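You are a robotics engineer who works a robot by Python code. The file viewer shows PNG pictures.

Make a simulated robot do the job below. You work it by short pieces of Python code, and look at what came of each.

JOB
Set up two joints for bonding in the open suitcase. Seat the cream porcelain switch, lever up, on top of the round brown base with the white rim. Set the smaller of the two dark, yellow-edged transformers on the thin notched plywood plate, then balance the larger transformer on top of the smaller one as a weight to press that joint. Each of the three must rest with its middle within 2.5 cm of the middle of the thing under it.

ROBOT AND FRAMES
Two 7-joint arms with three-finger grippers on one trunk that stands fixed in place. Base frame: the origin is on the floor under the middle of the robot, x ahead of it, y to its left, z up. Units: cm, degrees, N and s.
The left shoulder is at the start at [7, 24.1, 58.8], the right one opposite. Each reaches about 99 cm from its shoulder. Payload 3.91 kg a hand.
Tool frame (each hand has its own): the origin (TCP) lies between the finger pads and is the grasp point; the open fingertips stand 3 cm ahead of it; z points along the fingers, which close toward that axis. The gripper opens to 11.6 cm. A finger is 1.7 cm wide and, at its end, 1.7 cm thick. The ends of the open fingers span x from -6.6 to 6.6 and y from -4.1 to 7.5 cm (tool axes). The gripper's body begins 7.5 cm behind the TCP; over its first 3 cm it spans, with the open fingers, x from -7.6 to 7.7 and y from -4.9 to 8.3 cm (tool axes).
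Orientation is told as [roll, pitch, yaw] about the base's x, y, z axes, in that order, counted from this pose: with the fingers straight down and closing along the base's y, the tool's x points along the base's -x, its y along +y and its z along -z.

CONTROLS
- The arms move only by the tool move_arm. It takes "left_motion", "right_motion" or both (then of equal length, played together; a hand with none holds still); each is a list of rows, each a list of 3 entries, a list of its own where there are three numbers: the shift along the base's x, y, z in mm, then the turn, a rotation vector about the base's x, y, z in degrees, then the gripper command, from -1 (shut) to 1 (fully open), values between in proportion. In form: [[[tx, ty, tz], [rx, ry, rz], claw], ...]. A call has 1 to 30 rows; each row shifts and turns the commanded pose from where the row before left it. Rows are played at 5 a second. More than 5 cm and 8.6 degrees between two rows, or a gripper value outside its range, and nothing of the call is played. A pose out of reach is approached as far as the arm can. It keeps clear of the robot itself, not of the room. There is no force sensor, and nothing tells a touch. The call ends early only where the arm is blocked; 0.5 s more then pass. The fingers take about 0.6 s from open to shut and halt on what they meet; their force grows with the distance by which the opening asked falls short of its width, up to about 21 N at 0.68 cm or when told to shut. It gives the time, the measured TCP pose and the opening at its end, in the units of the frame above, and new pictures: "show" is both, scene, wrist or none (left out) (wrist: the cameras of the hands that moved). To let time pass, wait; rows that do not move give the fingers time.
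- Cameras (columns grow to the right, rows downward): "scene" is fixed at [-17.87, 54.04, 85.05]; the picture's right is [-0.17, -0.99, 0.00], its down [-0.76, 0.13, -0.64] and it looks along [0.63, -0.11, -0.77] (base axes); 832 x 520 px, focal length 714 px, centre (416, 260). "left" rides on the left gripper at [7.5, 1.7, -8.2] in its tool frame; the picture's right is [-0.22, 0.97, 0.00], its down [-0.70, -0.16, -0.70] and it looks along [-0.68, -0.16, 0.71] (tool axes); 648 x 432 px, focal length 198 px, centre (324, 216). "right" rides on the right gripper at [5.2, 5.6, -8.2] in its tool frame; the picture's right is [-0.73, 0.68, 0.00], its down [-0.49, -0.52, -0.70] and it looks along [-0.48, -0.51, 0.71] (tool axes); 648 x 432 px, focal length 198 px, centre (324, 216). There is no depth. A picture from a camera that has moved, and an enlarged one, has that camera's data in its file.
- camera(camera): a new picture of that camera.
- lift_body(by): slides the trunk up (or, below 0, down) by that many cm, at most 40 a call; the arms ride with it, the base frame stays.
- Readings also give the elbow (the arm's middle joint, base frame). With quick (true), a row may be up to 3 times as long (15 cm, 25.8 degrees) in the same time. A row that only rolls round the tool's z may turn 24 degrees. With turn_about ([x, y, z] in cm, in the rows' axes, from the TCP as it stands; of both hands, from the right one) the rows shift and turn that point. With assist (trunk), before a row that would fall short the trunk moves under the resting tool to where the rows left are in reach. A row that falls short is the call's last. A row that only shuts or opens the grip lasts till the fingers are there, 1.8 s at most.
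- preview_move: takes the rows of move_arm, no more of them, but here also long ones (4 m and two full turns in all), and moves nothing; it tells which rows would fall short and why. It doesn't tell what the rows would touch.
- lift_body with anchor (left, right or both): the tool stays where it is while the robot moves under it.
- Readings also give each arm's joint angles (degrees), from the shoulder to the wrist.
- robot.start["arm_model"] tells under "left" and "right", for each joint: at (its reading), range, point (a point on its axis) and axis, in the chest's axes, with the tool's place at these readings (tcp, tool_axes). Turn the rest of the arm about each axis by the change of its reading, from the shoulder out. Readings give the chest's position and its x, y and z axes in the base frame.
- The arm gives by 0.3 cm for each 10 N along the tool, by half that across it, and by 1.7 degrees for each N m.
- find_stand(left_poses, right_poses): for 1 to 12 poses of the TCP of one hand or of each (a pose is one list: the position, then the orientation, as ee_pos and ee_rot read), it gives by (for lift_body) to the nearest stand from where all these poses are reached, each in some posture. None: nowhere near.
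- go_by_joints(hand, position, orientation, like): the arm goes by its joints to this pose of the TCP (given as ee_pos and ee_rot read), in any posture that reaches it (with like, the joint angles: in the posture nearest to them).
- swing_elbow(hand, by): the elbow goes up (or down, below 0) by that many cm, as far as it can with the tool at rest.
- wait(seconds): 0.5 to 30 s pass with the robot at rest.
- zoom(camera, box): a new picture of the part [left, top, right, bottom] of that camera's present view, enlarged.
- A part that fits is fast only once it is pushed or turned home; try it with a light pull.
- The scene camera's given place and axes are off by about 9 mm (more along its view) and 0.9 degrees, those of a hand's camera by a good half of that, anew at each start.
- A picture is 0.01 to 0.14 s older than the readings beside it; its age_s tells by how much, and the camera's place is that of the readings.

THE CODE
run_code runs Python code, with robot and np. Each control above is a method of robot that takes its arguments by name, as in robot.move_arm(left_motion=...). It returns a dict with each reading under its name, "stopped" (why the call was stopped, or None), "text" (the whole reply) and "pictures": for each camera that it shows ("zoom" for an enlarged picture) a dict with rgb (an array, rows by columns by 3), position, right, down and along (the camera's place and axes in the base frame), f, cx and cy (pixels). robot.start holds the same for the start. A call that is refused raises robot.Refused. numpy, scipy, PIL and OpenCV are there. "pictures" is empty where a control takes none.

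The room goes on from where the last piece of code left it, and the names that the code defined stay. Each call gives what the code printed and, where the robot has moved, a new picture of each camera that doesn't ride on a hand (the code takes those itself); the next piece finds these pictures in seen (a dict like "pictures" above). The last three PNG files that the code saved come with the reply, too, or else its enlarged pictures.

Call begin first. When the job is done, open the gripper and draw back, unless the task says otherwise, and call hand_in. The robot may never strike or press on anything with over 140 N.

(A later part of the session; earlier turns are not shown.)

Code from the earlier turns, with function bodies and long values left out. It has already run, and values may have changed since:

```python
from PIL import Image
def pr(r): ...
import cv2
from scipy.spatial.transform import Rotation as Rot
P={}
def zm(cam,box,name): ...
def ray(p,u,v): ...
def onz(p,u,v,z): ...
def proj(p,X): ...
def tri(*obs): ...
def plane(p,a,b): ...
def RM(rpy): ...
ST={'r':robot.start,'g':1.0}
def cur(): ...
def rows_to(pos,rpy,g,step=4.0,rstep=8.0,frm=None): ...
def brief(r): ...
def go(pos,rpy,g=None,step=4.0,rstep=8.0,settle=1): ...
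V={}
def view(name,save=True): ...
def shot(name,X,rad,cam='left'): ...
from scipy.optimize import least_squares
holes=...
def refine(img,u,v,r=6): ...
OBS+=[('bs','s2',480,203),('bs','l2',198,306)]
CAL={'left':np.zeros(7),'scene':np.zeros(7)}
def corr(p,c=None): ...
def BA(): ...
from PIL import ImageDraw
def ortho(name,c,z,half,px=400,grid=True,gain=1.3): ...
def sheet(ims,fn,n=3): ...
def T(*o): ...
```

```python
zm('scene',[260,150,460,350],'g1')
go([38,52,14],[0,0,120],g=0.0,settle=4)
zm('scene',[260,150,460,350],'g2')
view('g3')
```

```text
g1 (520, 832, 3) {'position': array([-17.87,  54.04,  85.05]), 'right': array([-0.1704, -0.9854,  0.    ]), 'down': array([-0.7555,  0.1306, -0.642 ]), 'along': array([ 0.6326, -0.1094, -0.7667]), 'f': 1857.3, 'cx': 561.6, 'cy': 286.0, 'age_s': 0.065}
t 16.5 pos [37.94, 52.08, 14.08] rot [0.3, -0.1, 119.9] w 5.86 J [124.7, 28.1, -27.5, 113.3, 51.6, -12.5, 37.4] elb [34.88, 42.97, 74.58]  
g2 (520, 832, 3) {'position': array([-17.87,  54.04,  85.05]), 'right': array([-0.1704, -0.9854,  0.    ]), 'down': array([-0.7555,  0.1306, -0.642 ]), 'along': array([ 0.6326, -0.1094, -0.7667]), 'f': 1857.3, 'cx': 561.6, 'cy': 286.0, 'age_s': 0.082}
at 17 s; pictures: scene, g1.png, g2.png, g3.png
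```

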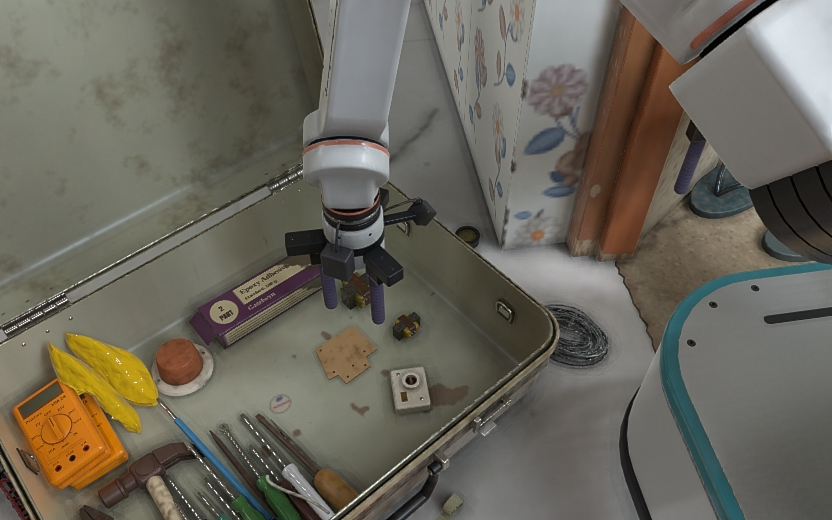

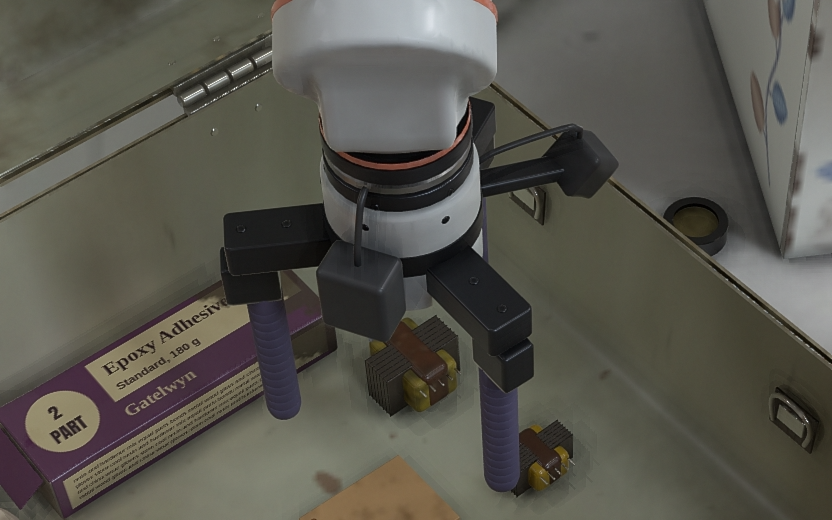

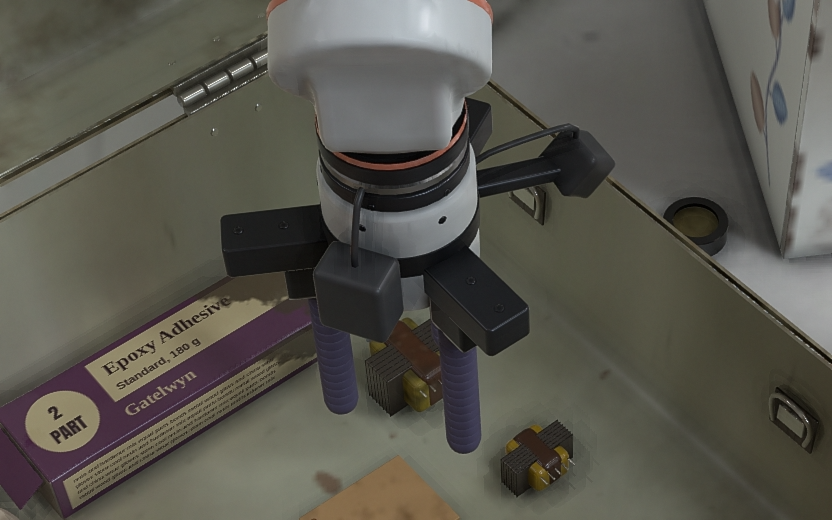

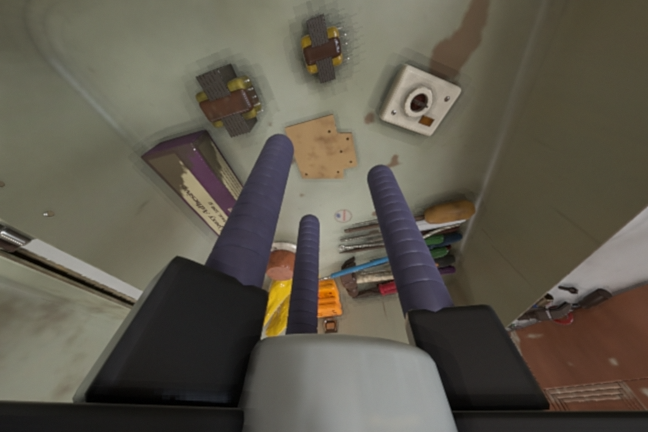

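```python
go([36,60,18],[0,0,100],g=1.0)
go([35,72,18],[0,0,100],g=1.0);shot('b1',[38,77,2],9);view('b1w');V['b1w']['cam']='left'
go([35,74,18],[0,0,20],g=1.0);shot('b2',[38,77,2],9);view('b2w');V['b2w']['cam']='left'
go([36,75,18],[0,0,-50],g=1.0);shot('b3',[38,77,2],9);view('b3w');V['b3w']['cam']='left'
sheet([Image.fromarray(V[k]['rgb']) for k in('b1','b2','b3')],'o1.png',2)
sheet([Image.fromarray(V[k]['rgb']) for k in('b1w','b2w','b3w')],'o2.png',2)
sheet([ortho(k,[38,77],4,6) for k in('b1','b2','b3','l2','s2')],'o3.png')
```

```text
t 17.8 pos [36.01, 60.09, 18.02] rot [-0.2, 0.0, 100.2] w 11.56 J [131.2, 31.6, -38.1, 109.4, 43.2, -21.8, 22.7] elb [31.46, 45.08, 76.88]  
t 19.0 pos [35.01, 72.01, 18.04] rot [0.1, 0.3, 99.8] w 11.56 J [126.2, 40.2, -43.0, 90.4, 41.3, -36.6, 26.7] elb [29.91, 49.66, 72.81]  
b1 [237, 74, 372, 207] 642.3
t 21.6 pos [35.06, 74.02, 17.71] rot [-0.5, -0.3, 20.3] w 11.56 J [136.0, 50.9, -39.3, 86.5, 11.2, -35.2, -33.4] elb [23.84, 54.05, 72.56]  
b2 [273, 51, 416, 198] 581.2
t 23.9 pos [35.84, 75.05, 18.1] rot [0.1, 0.0, -50.0] w 11.56 J [146.1, 59.9, -35.8, 83.6, -16.2, -40.3, -82.4] elb [18.62, 56.95, 70.91]  
b3 [269, 0, 432, 172] 496.7
at 24 s; pictures: scene, o1.png, o2.png, o3.png
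```

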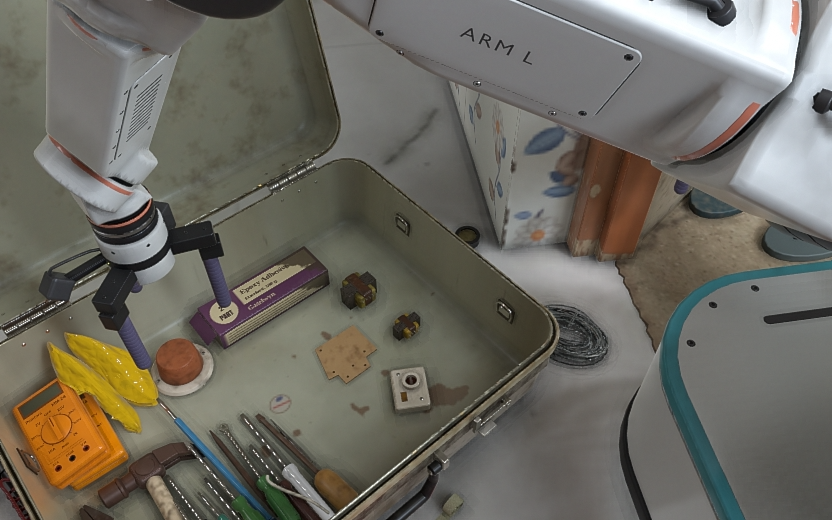

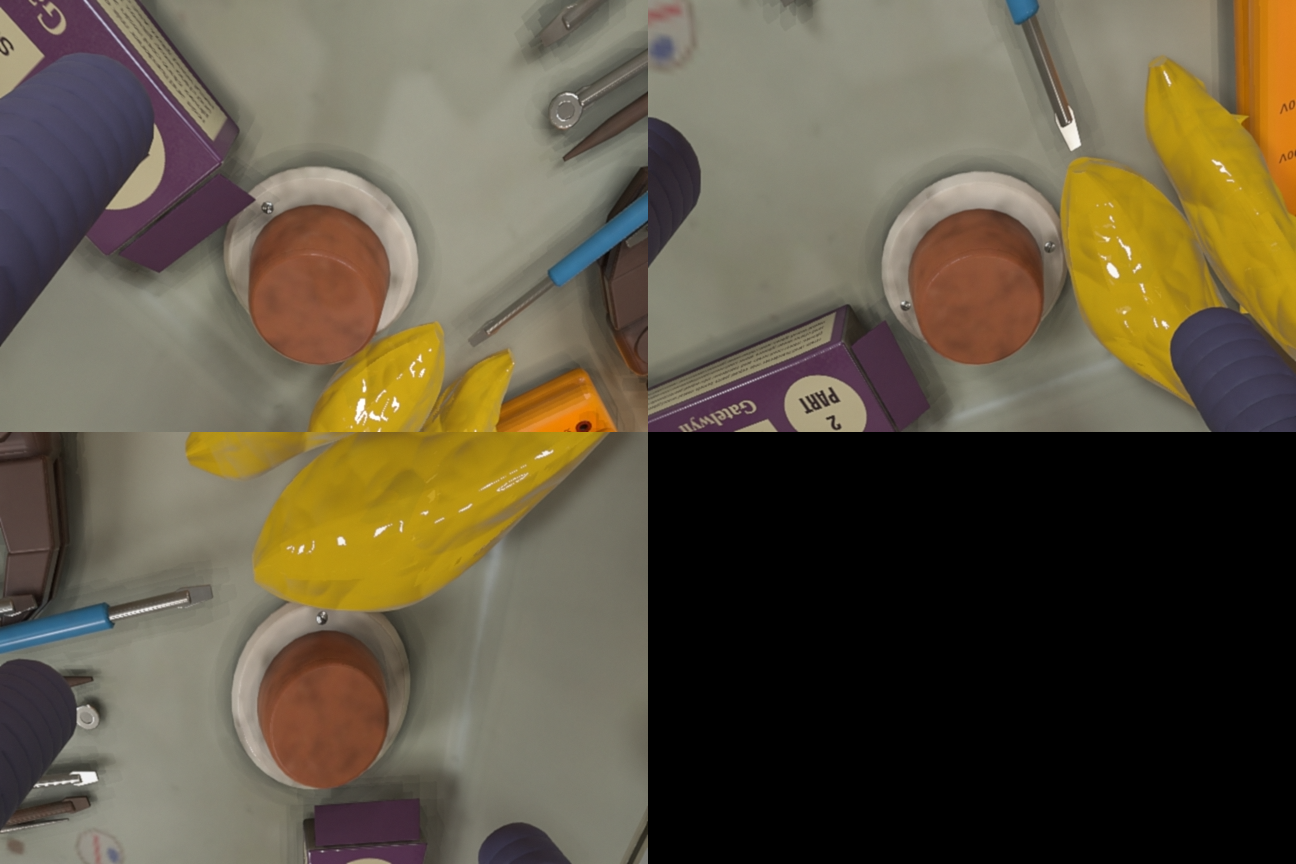

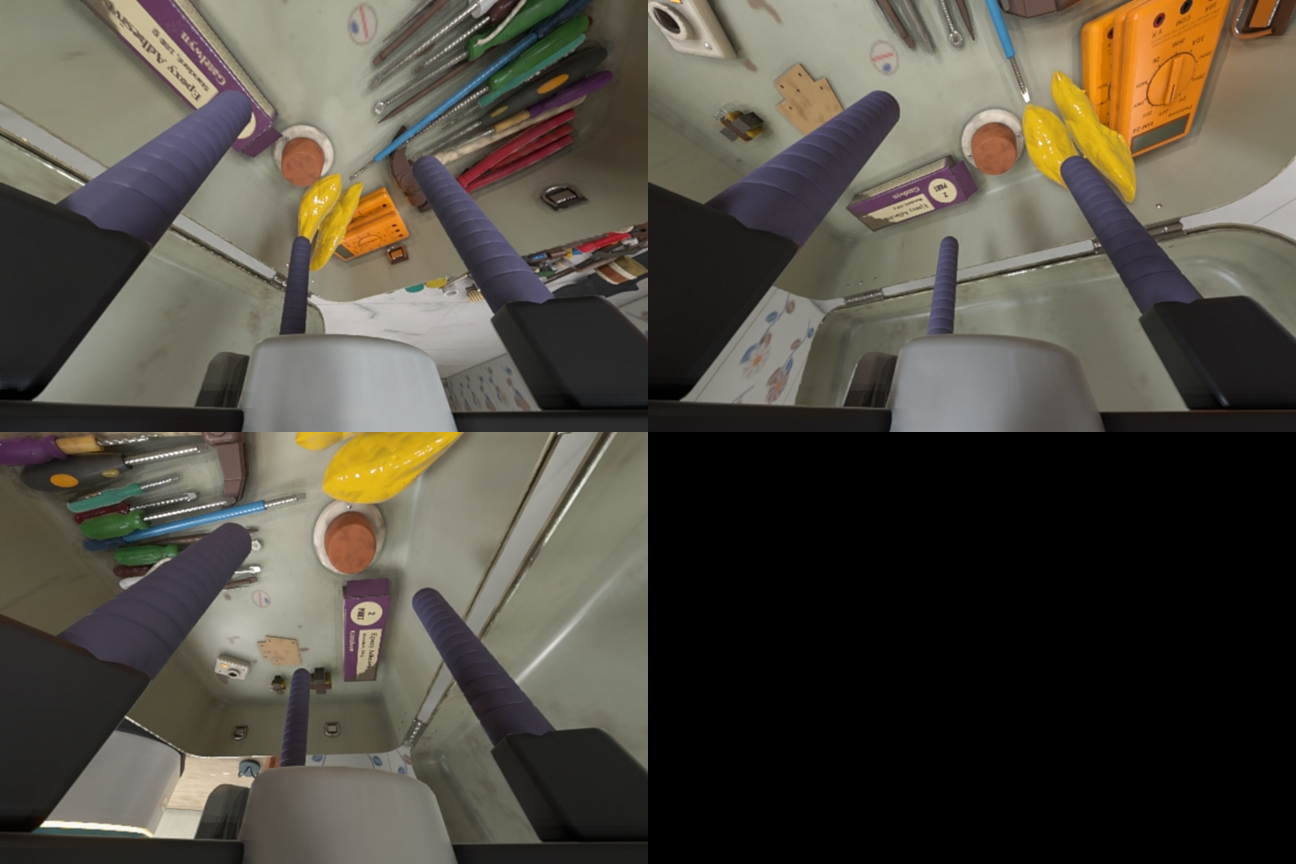

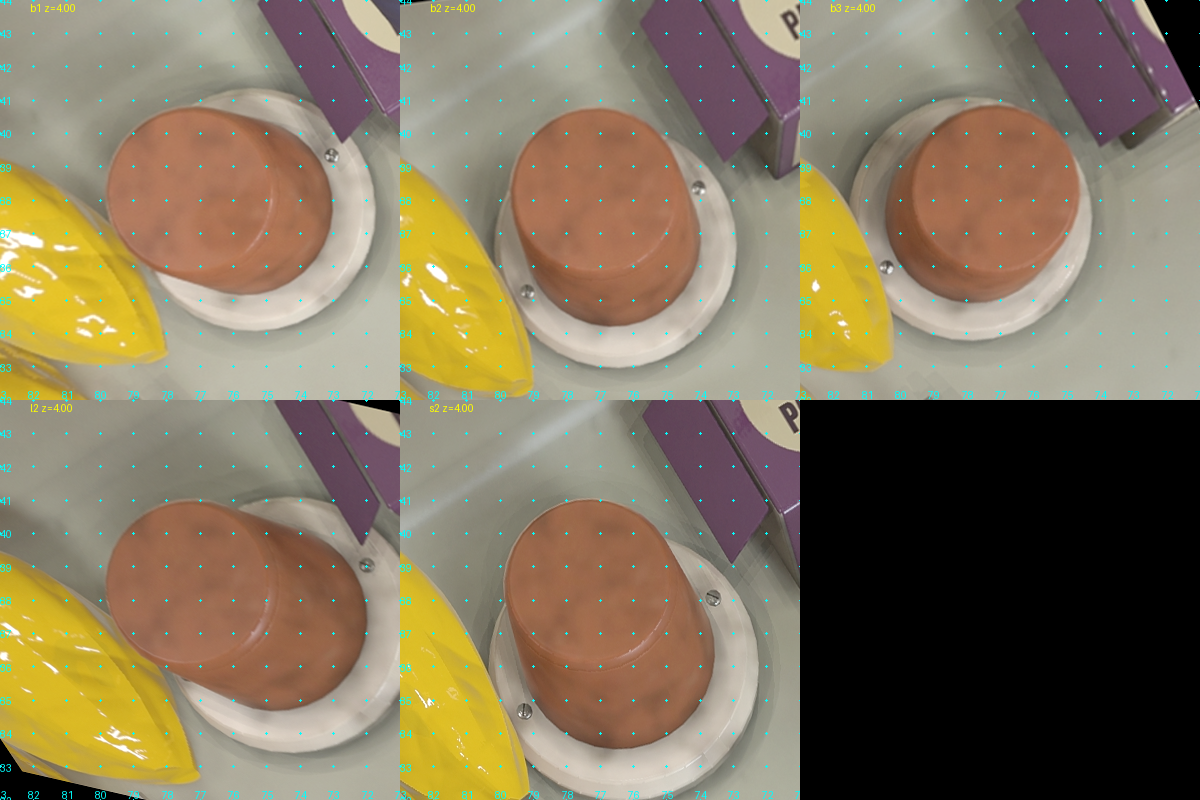

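```python
def line3(a,b):
    o1,n1=plane(corr(V[a[0]]),a[1],a[2]);o2,n2=plane(corr(V[b[0]]),b[1],b[2]);out=[]
    for uv in a[1:]:
        o,r=ray(corr(V[a[0]]),*uv);t=(o2-o)@n2/(r@n2);out.append((o+t*r).round(1))
    return out
print('rim',line3(('b3w',(545,8),(465,183)),('b2w',(442,240),(252,282))))
print('rim',line3(('b3w',(545,8),(465,183)),('s0',(80,292),(260,197))))
print('flap',T(('b1',255,199),('b2',237,321),('b3',315,373),('s2',502,171)))
print('yellow tip',T(('b1',440,323),('b2',432,159),('b3',256,143),('s2',262,440)))
print('screw',T(('b1',267,208),('b2',257,306),('s2',480,203)),T(('b2',402,247),('b3',321,186),('s2',266,335)))
sheet([ortho(k,[37,81],z,7) for z in (2.5,4) for k in('b2','b3','s0')],'o3.png')
sheet([ortho(k,[30,60],14,40,600,grid=False) for k in('s0','v1','b3w','b2w')],'o2.png',2)
```

```text
rim [array([41.3, 87.5, 13. ]), array([47.6, 79.1, 12.3])]
rim [array([35.3, 84.1, 22.1]), array([38.3, 81.1, 21. ])]
flap (array([40.12, 73.36,  2.36]), [0.04, 0.09, 0.06, 0.1])
yellow tip (array([33.16, 80.12,  0.85]), [0.13, 0.24, 0.19, 0.13])
screw (array([39.9 , 74.18,  1.26]), [0.04, 0.1, 0.09]) (array([36.39, 80.08,  1.19]), [0.13, 0.05, 0.1])
at 24 s; pictures: o3.png, o2.png
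```

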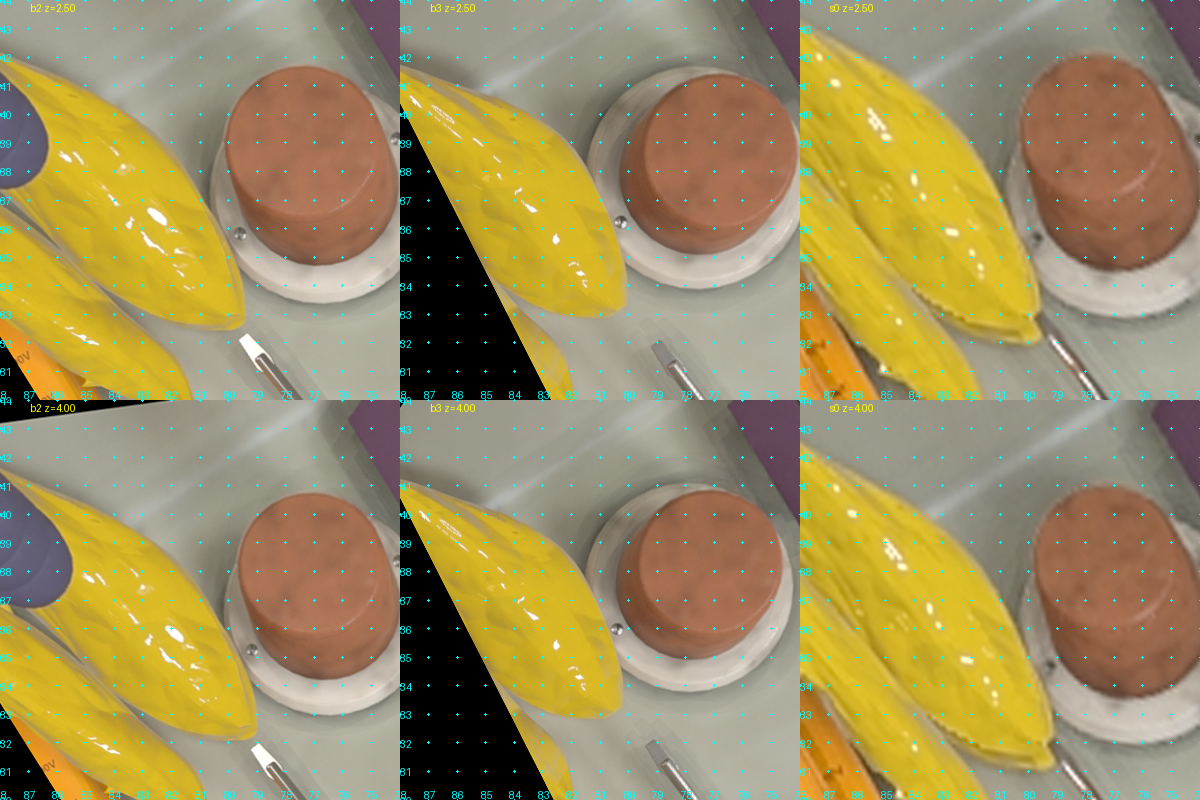

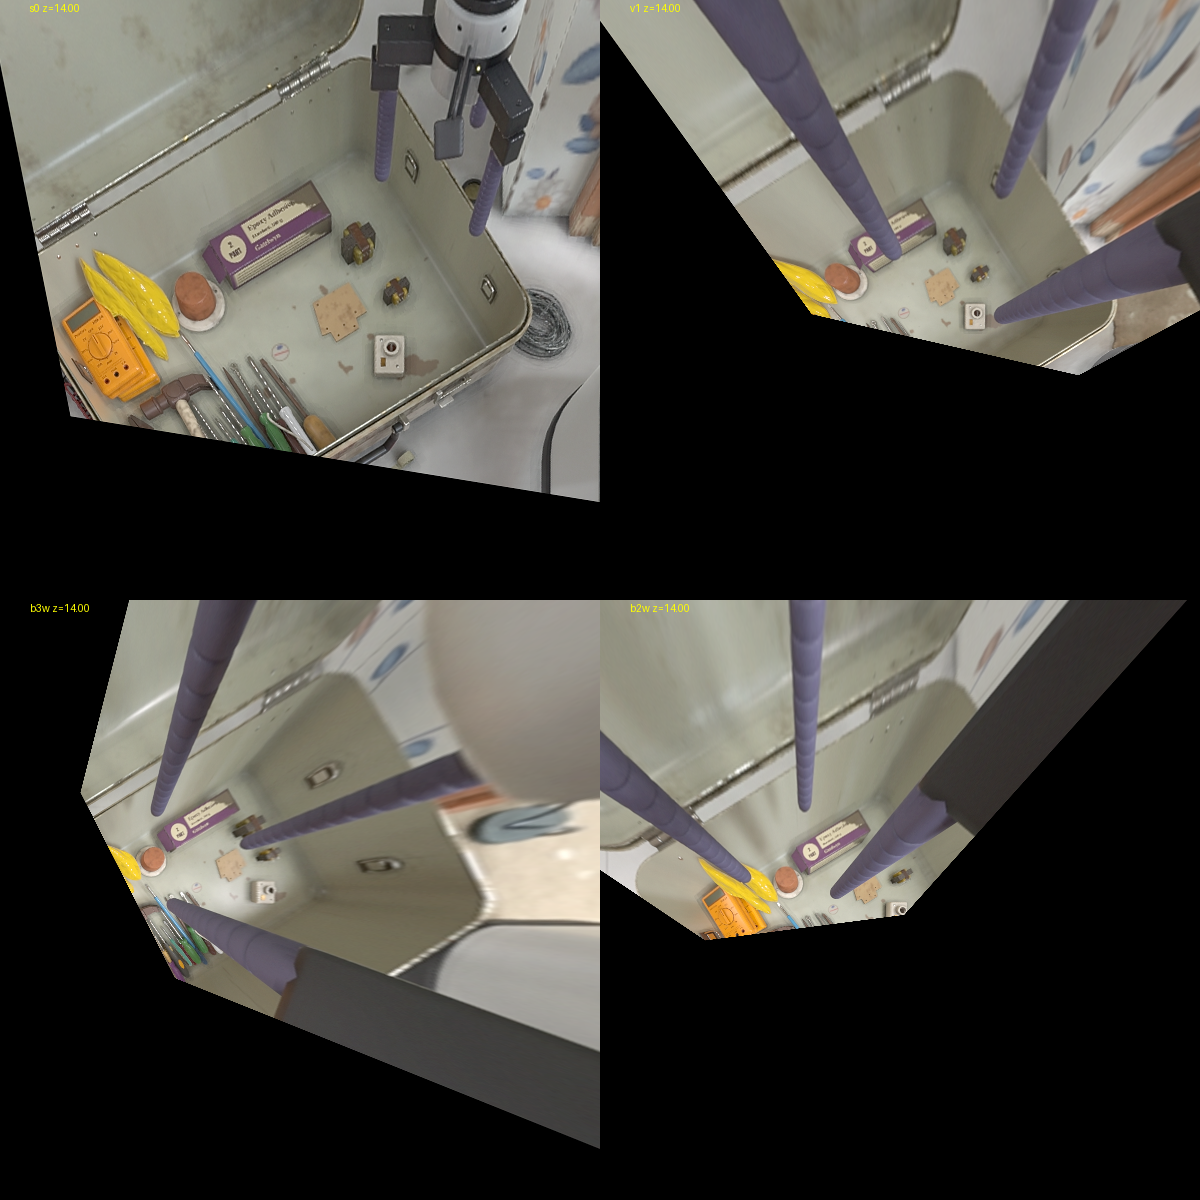

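```python
def gw(w):return w/11.6*2-1
def fingers(w=None,pose=None):
    p,R=cur() if pose is None else pose
    if w is None:w=ST['r']['left_grip_width']
    r=w/2+.85
    return [p+R@np.array([r*np.cos(a),r*np.sin(a),3-.85]) for a in np.radians([90,210,330])]
def mark(name,pts,rad=.85):
    p=corr(V[name]);im=Image.fromarray(p['rgb']);d=ImageDraw.Draw(im)
    for X in pts:
        u,v=proj(p,X);s=rad*p['f']/((X-p['position'])@p['along'])
        d.ellipse([u-s,v-s,u+s,v+s],outline=(0,255,0))
    return im
def sshot(name,X,rad):
    return shot(name,X,rad,'scene')
go([30,46.2,18],[0,0,0],g=gw(8.2))
go([30,46.2,8],[0,0,0],step=3,settle=2)
shot('c1',[30,46.5,2],7);sshot('c1s',[30,46.5,4],9)
mark('c1',fingers()).save('c1.png');mark('c1s',fingers()).save('c1s.png')
print(np.round(fingers(),2))
sheet([ortho('c1',[30,47],1.6,5),ortho('c1s',[30,47],1.6,5)],'o1.png')
```

```text
t 26.1 pos [29.9, 46.25, 18.18] rot [0.5, 0.1, 0.0] w 8.16 J [139.2, 31.9, -31.7, 133.0, 1.3, 3.9, -47.0] elb [28.95, 45.17, 80.06]  
t 27.6 pos [30.23, 46.2, 8.01] rot [-0.3, 0.0, 0.0] w 8.16 J [119.8, 40.5, -19.8, 122.1, -1.7, 11.4, -48.4] elb [32.31, 48.99, 69.62]  
c1 [238, 37, 423, 218] 472.0
c1s [341, 318, 477, 436] 3148.0
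[[30.23 51.12  5.83]
 [34.5  43.72  5.87]
 [25.96 43.72  5.87]]
at 28 s; pictures: scene, c1.png, c1s.png, o1.png
```

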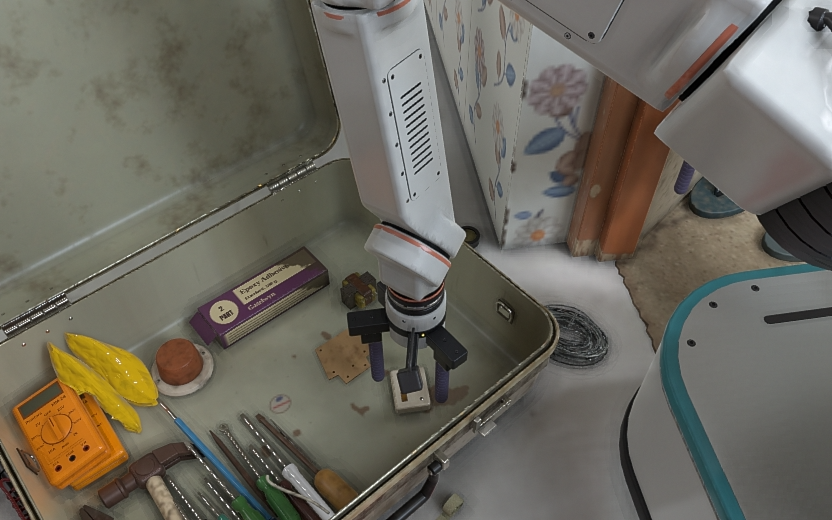

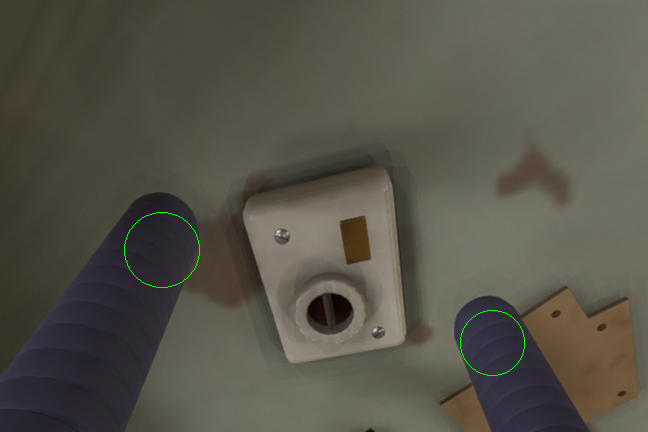

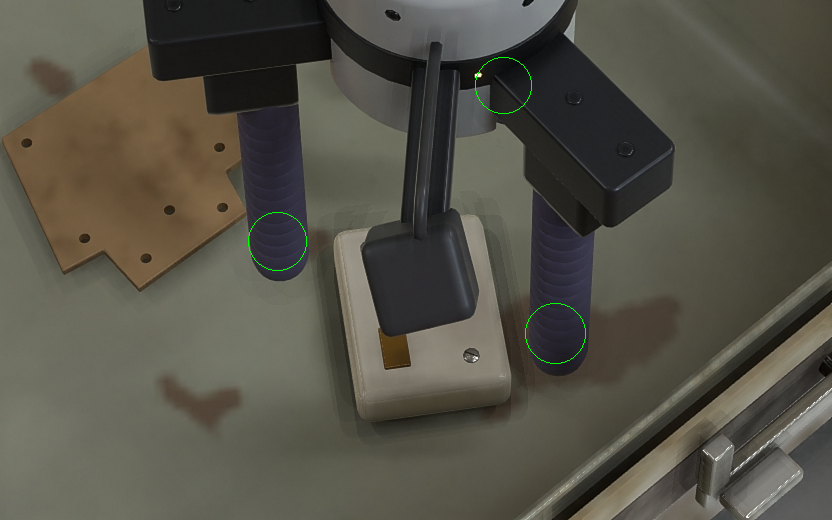

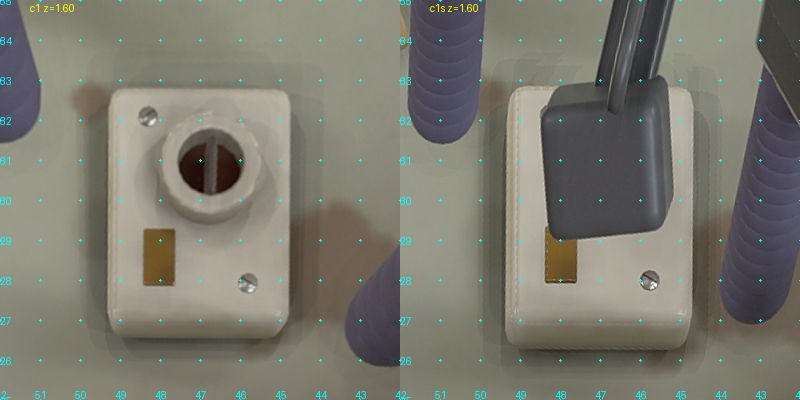

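```python
def grip(ws,settle=2):
    rows=[[[0,0,0],[0,0,0],float(gw(w))] for w in ws]+[[[0,0,0],[0,0,0],float(gw(ws[-1]))]]*settle
    r=robot.move_arm(left_motion=rows);ST['r']=r;ST['g']=float(gw(ws[-1]));brief(r);return r
go([30,46.2,4.5],[0,0,0],step=2,settle=2)
go([30,46.2,3.4],[0,0,0],step=1,settle=2)
shot('c2',[30,46.5,2],7)
grip([7.6,7.0,6.5,6.0,5.5,5.0])
shot('c3',[30,46.5,2],7);sshot('c3s',[30,46.5,2],9)
sheet([ortho('c2',[30,47],1.6,5),ortho('c3',[30,47],1.6,5)],'o1.png')
```

```text
t 28.5 pos [30.02, 46.05, 4.61] rot [0.0, 0.0, 0.0] w 8.16 J [112.1, 42.3, -14.8, 117.9, -1.3, 13.8, -50.1] elb [32.99, 49.85, 66.09]  
t 29.4 pos [29.86, 46.1, 3.6] rot [0.0, 0.0, 0.0] w 8.11 J [110.1, 42.9, -13.5, 116.7, -1.6, 14.1, -50.1] elb [33.03, 49.98, 65.23]  
c2 [214, 52, 448, 254] 422.9
t 32.0 pos [29.9, 46.13, 3.6] rot [0.0, 0.0, 0.1] w 6.18 J [110.2, 42.9, -13.5, 116.6, -1.6, 14.0, -50.0] elb [33.03, 49.98, 65.23]  
c3 [212, 51, 447, 254] 420.8
c3s [342, 326, 476, 444] 3148.0
at 32 s; pictures: scene, c3.png, c3s.png, o1.png
```

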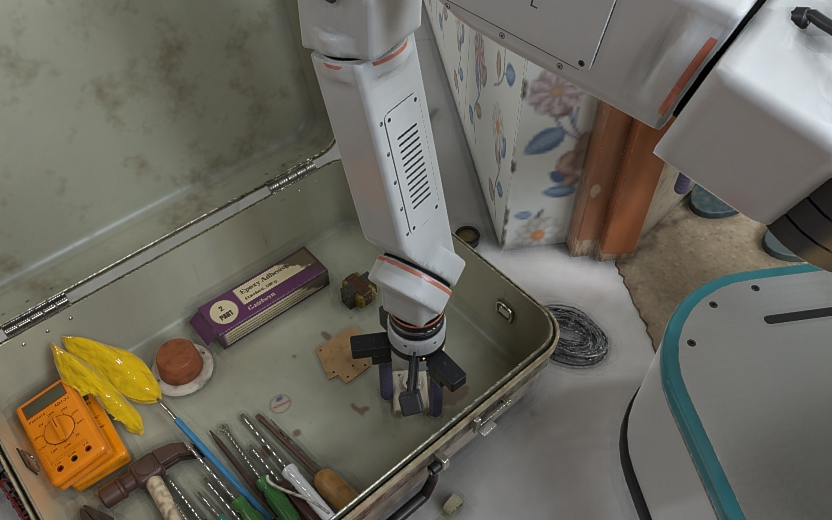

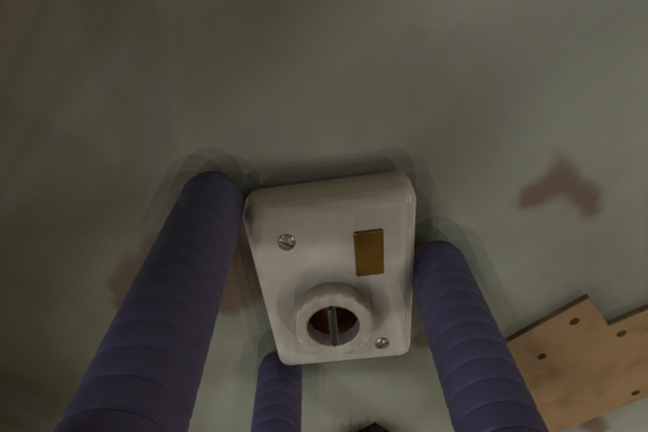

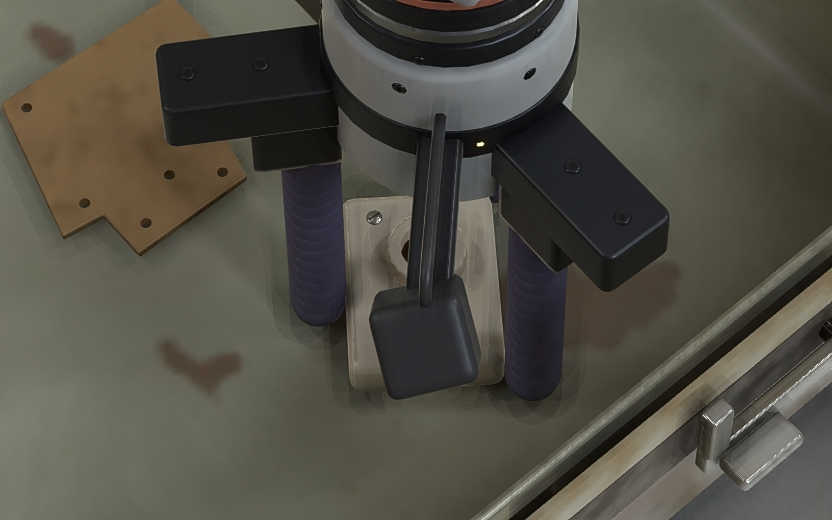

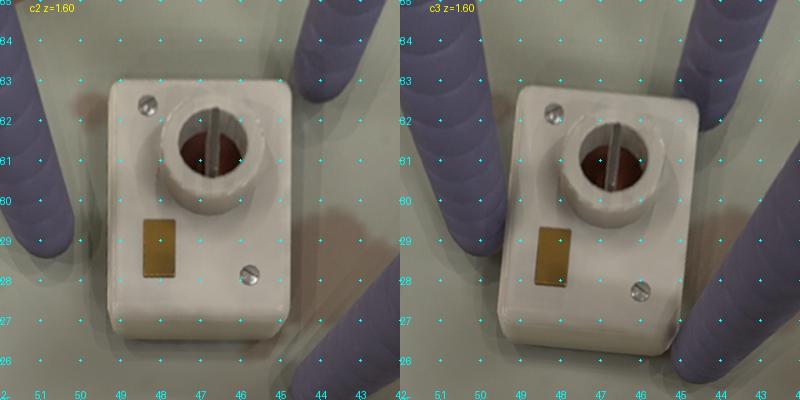

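```python
go([29.9,46.13,6.5],[0,0,0],step=1,settle=2)
shot('c4',cur()[0]+[0,.3,-1.6],7);sshot('c4s',[30,46.5,4],9)
p=cur()[0]
sheet([ortho('c3',[30,47],1.6,5),ortho('c4',[30,47],1.6+p[2]-3.6,5)],'o1.png')
```

```text
t 33.1 pos [29.98, 46.21, 6.01] rot [-0.1, 0.1, 0.1] w 6.13 J [115.3, 41.7, -17.0, 119.8, -1.4, 13.0, -49.5] elb [32.82, 49.42, 67.58]  
c4 [212, 48, 449, 254] 414.7
c4s [341, 318, 477, 436] 3148.0
at 34 s; pictures: scene, c4.png, c4s.png, o1.png
```

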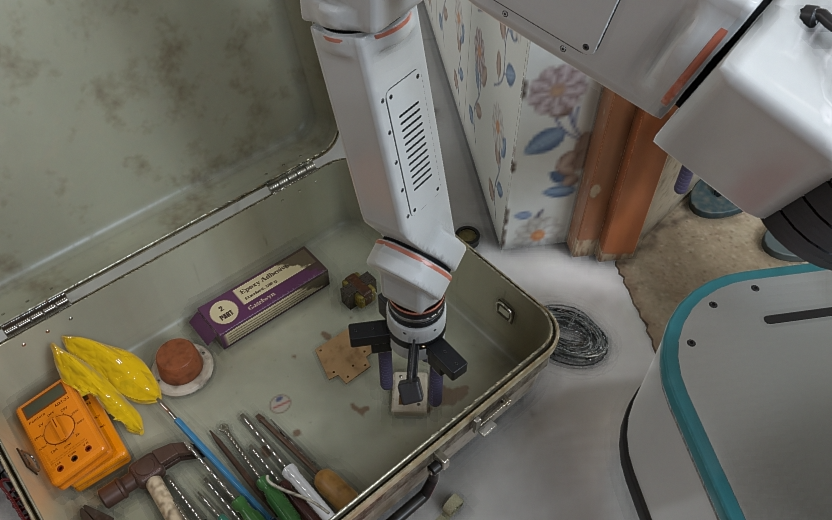

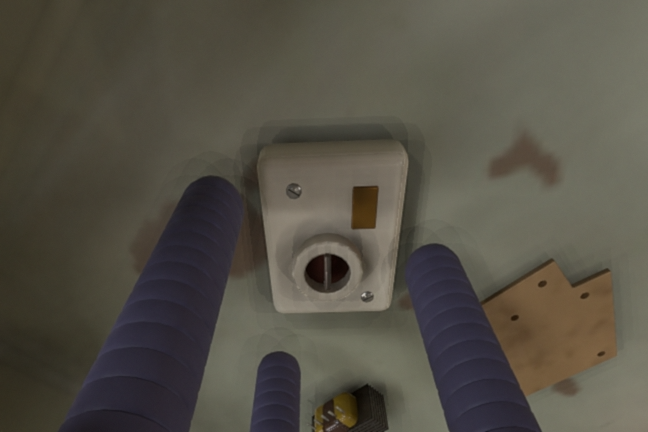

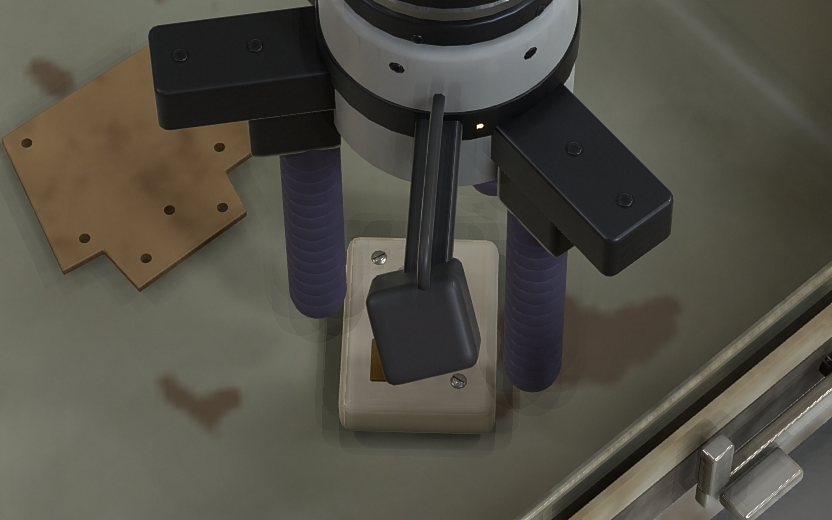

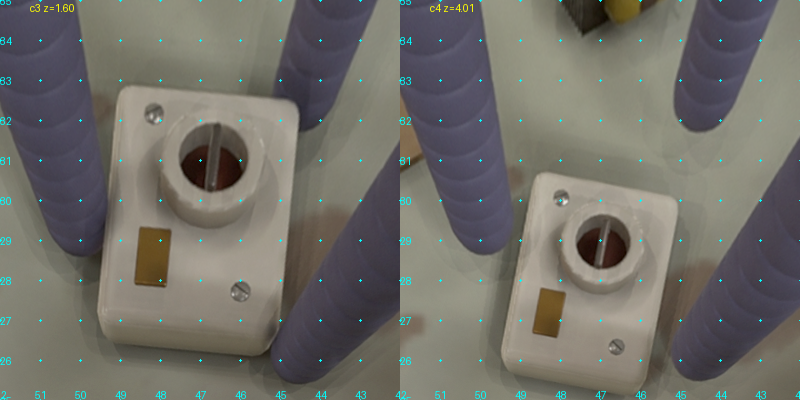

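```python
print(ST['r']['text'],ST['g'])
r=robot.wait(seconds=1);ST['r']=r;brief(r)
go([29.98,46.21,9],[0,0,0],step=1.5,settle=3)
grip([4.0]);grip([5.0]);grip([8.2])
shot('c5',[30,46.5,2],8)
sheet([ortho('c4',[30,47],1.6,5),ortho('c5',[30,47],1.6,5),ortho('c4s',[30,47],1.6,5)],'o1.png')
```

```text
time: 33.1
left_ee_pos: [29.98, 46.21, 6.01]
left_ee_rot: [-0.1, 0.1, 0.1]
left_grip_width: 6.13
left_joint angles: [115.3, 41.7, -17.0, 119.8, -1.4, 13.0, -49.5]
left_elbow: [32.82, 49.42, 67.58]
right_ee_pos: [43.4, 2.71, 22.31]
right_ee_rot: [0.0, 0.1, 0.0]
right_grip_width: 11.57
right_joint angles: [112.6, 7.3, 48.4, 113.4, 84.7, 55.0, -100.6]
right_elbow: [41.98, -26.48, 71.11]
left joints allow a turn about the tool's z of: [210.0, -320.0]
trunk travel left (down, up): [-12.5, 71.5]
chest position: [0.18, 0.02, 58.74]
chest axes: [[1.0, 0.0, -0.0035], [0.0, 1.0, -0.0017], [0.0035, 0.0017, 1.0]] -0.13793103448275856
t 34.6 pos [30.01, 46.22, 6.06] rot [-0.1, 0.1, 0.1] w 5.0 J [115.4, 41.6, -17.0, 119.7, -1.3, 12.8, -49.5] elb [32.82, 49.42, 67.58]  
t 35.6 pos [29.85, 46.23, 9.09] rot [-0.1, 0.0, -0.5] w 5.0 J [121.6, 40.0, -21.2, 123.4, -1.5, 11.4, -49.1] elb [32.11, 48.99, 70.63]  
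t 36.6 pos [29.82, 46.27, 8.96] rot [-0.2, 0.1, -0.5] w 3.99 J [121.6, 40.1, -21.3, 123.4, -1.6, 11.3, -49.1] elb [31.76, 48.88, 70.81]  
t 37.6 pos [29.82, 46.25, 8.94] rot [0.2, 0.1, -0.6] w 4.99 J [121.3, 39.7, -21.1, 123.6, -1.5, 11.9, -49.1] elb [32.08, 48.65, 70.87]  
t 38.8 pos [29.81, 46.19, 8.99] rot [0.2, 0.1, -0.6] w 8.21 J [121.3, 39.6, -21.1, 123.6, -1.4, 11.8, -49.0] elb [32.08, 48.65, 70.87]  
c5 [228, 18, 430, 218] 427.1
at 39 s; pictures: scene, c5.png, o1.png
```

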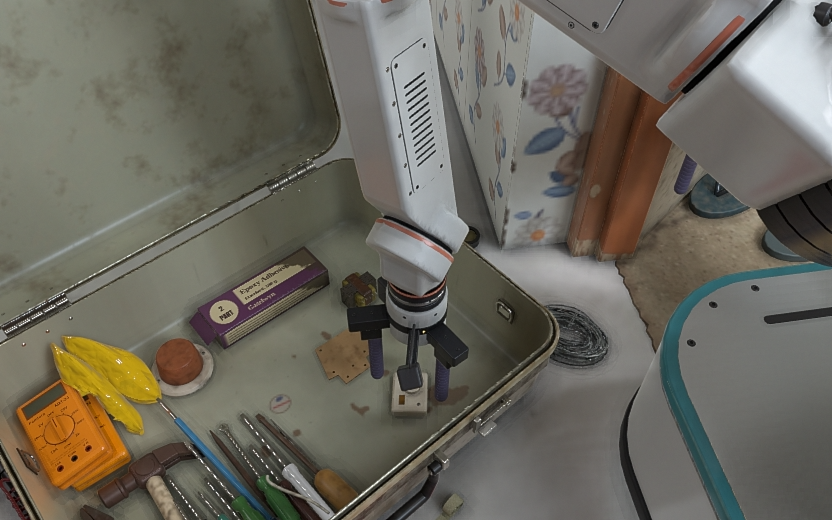

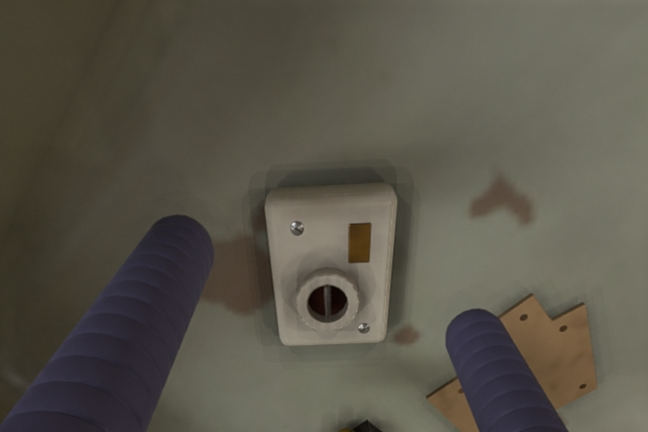

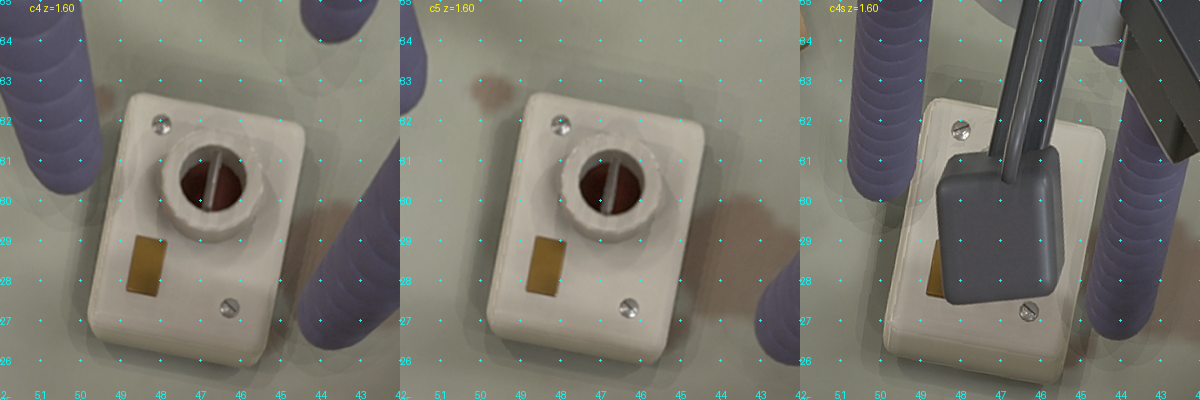

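```python
def outline(name,dz,w=None,col=(0,255,0),im=None,pose=None):
    p=corr(V[name]);im=im or Image.fromarray(np.clip(255*(p['rgb']/255.)**.6,0,255).astype(np.uint8));d=ImageDraw.Draw(im)
    tp,R=pose or (p['tcp'],p['R'])
    for X in fingers(w,(tp,R)):
        X=X+R[:,2]*dz
        v=X-p['position'];v/=np.linalg.norm(v);a=np.cross(v,[1,0,0]);a/=np.linalg.norm(a);b=np.cross(v,a)
        pts=proj(p,np.array([X+.85*(a*np.cos(t)+b*np.sin(t)) for t in np.linspace(0,2*np.pi,30)]))
        for u,vv in pts:d.ellipse([u-.7,vv-.7,u+.7,vv+.7],fill=col)
    return im
ims=[]
for k,w in(('c5',8.2),('c4',6.13)):
    im=outline(k,0,w);im=outline(k,.5,w,(255,0,0),im);ims.append(im)
sheet(ims,'o1.png',2)
im=outline('c1s',0,8.16);outline('c1s',.5,8.16,(255,0,0),im).save('o2.png')
```

```text
at 39 s; pictures: o1.png, o2.png
```

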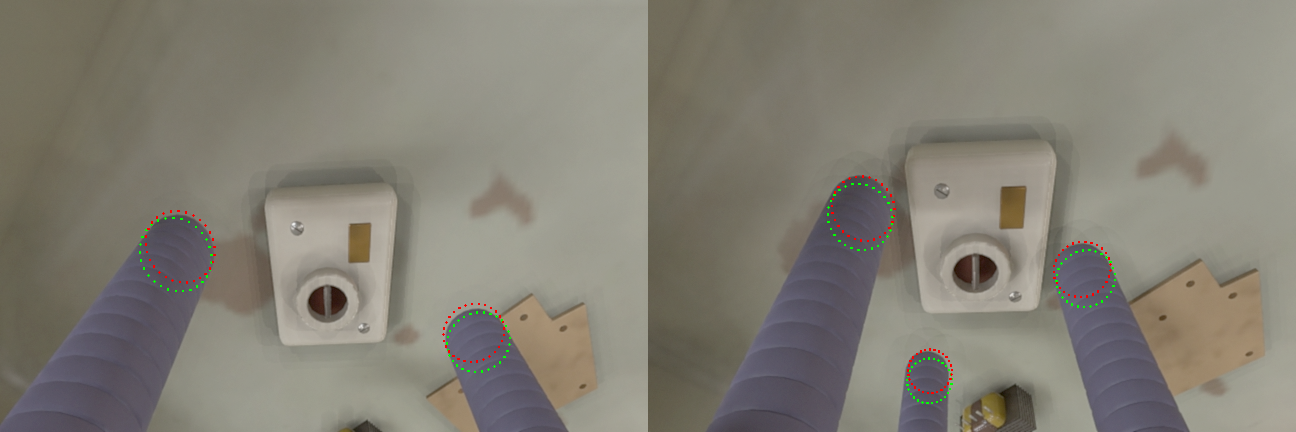

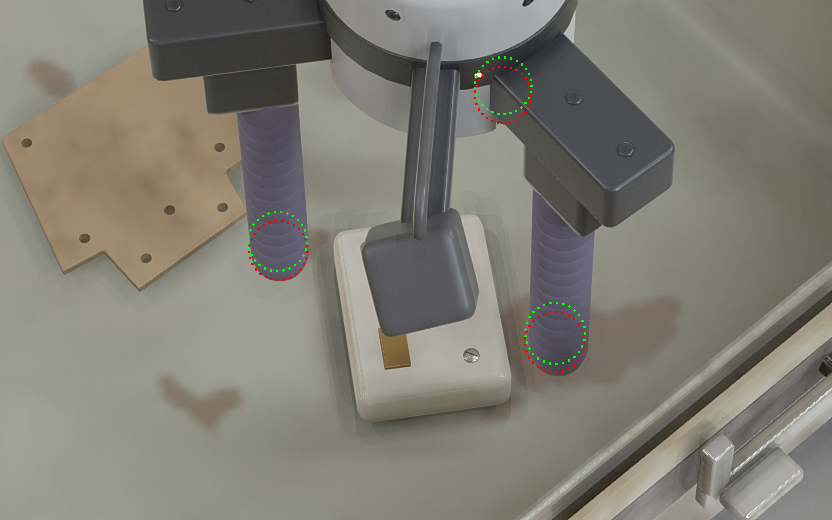

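```python
CMD={'p':np.array([29.83,46.23,9.0]),'R':RM([0,0.05,-0.5])}
def go(pos,rpy,g=None,step=4.0,rstep=8.0,settle=2):
    if g is None:g=ST['g']
    rows=rows_to(pos,rpy,g,step,rstep,frm=(CMD['p'],CMD['R']))+[[[0,0,0],[0,0,0],float(g)]]*settle
    for i in range(0,len(rows),30):
        r=robot.move_arm(left_motion=rows[i:i+30]);ST['r']=r;ST['g']=g
        if r['stopped']:
            print(r['text']);CMD['p'],CMD['R']=cur();raise RuntimeError('stopped')
    CMD['p']=np.array(pos,float);CMD['R']=RM(rpy)
    print('t',r['time'],'pos',r['left_ee_pos'],'err',(cur()[0]-CMD['p']).round(2),'rot',r['left_ee_rot'],'w',r['left_grip_width']);return r
def u(a):return np.array([np.cos(np.radians(a)),np.sin(np.radians(a))])
sw=np.array([29.6,47.12]);psi=79.5
tc=sw-0.0*u(psi+90)
go([*tc,9],[0,0,psi],g=gw(8.4))
go([*tc,6.5],[0,0,psi],step=1.5)
shot('c6',[*sw,2],7);sshot('c6s',[*sw,3],9)
def omark(name,c,z,half,pts,px=400,rad=.85):
    im=ortho(name,c,z,half,px);d=ImageDraw.Draw(im);s=px/(2*half)
    for X in pts:
        a,b=(c[1]+half-X[1])*s,(c[0]+half-X[0])*s;d.ellipse([a-rad*s,b-rad*s,a+rad*s,b+rad*s],outline=(0,255,0))
    return im
sheet([omark(k,sw,1.75,6,fingers()+fingers(5.4),500) for k in('c5','c6')],'o1.png')
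```

```text
t 41.5 pos [29.64, 47.06, 9.08] err [ 0.04 -0.06  0.08] rot [0.4, 0.2, 79.8] w 8.41
t 42.4 pos [29.7, 47.08, 6.53] err [ 0.1  -0.04  0.03] rot [0.0, -0.3, 79.7] w 8.41
c6 [225, 54, 427, 226] 496.7
c6s [337, 325, 473, 444] 3121.5
at 42 s; pictures: scene, c6.png, c6s.png, o1.png
```

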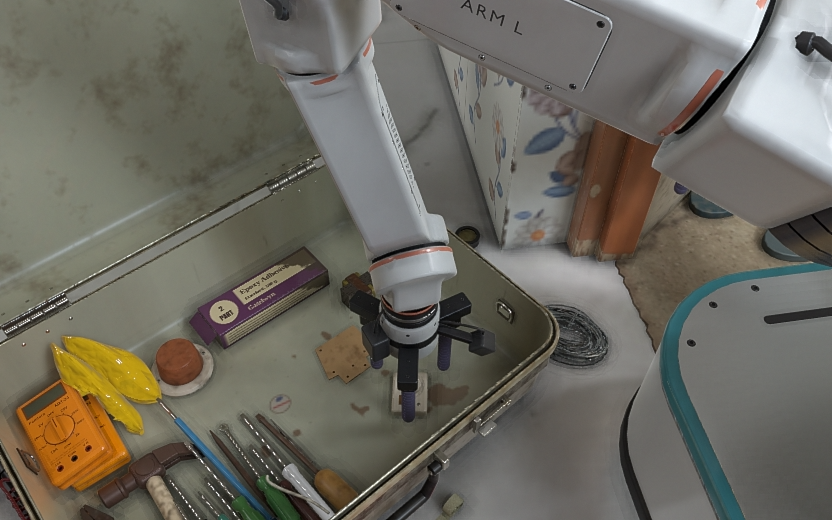

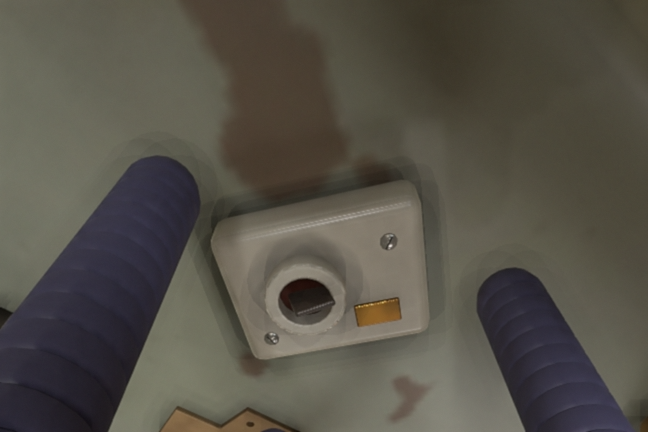

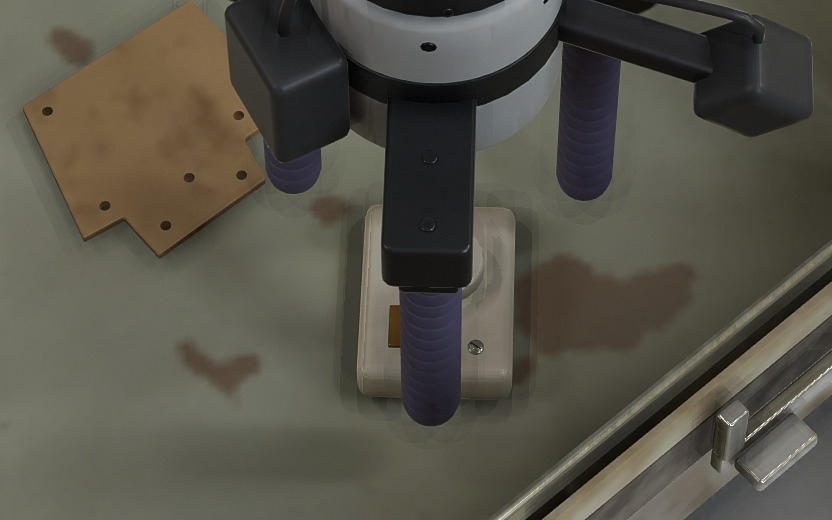

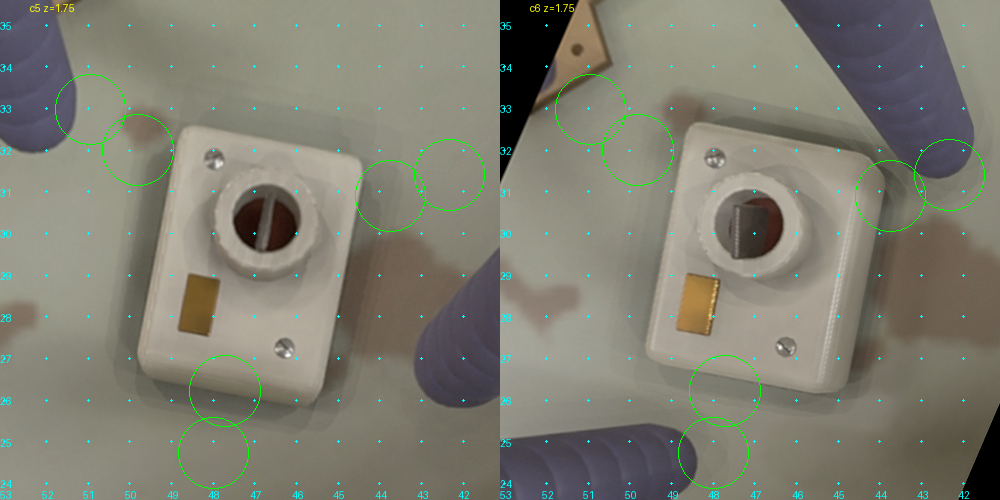

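```python
go([29.45,47.15,4.5],[0,0,psi],step=1)
go([29.45,47.15,3.8],[0,0,psi],step=.5)
grip([7.0,6.2,5.7,5.2,4.0]);grip([0.0])
r=robot.wait(seconds=1.5);ST['r']=r;brief(r)
shot('c7',[*sw,2],7)
go([29.45,47.15,5.3],[0,0,psi],step=.5)
r=robot.wait(seconds=1);ST['r']=r;brief(r)
shot('c8',[*sw,3.5],7);sshot('c8s',[*sw,3],9)
sheet([omark('c7',sw,1.75,6,fingers(),500),omark('c8',sw,1.75+1.5,6,fingers(),500)],'o1.png')
```

```text
t 43.5 pos [29.53, 47.01, 4.47] err [ 0.08 -0.14 -0.03] rot [0.1, 0.0, 79.7] w 8.41
t 44.4 pos [29.57, 47.13, 3.79] err [ 0.12 -0.02 -0.01] rot [0.1, 0.0, 79.7] w 8.41
t 47.2 pos [29.57, 47.15, 3.84] rot [0.3, -0.3, 79.8] w 5.44 J [114.9, 54.9, -11.0, 116.5, 33.9, 18.3, -17.5] elb [27.5, 54.73, 64.55]  
t 48.0 pos [29.57, 47.15, 3.84] rot [0.3, -0.3, 79.8] w 5.44 J [114.9, 54.9, -11.0, 116.5, 33.9, 18.3, -17.5] elb [27.5, 54.73, 64.55]  
t 49.5 pos [29.57, 47.15, 3.84] rot [0.3, -0.3, 79.8] w 5.44 J [114.9, 54.9, -11.0, 116.5, 33.9, 18.3, -17.5] elb [27.5, 54.73, 64.55]  
c7 [205, 64, 443, 250] 459.3
t 50.8 pos [29.52, 47.07, 5.25] err [ 0.07 -0.08 -0.05] rot [0.4, -0.3, 79.8] w 5.44
t 51.8 pos [29.51, 47.07, 5.23] rot [0.4, -0.3, 79.7] w 5.44 J [118.4, 53.6, -13.8, 118.4, 34.6, 17.9, -17.2] elb [27.15, 54.46, 66.07]  
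c8 [207, 68, 445, 253] 461.8
c8s [337, 325, 473, 444] 3121.5
at 52 s; pictures: scene, c8.png, c8s.png, o1.png
```

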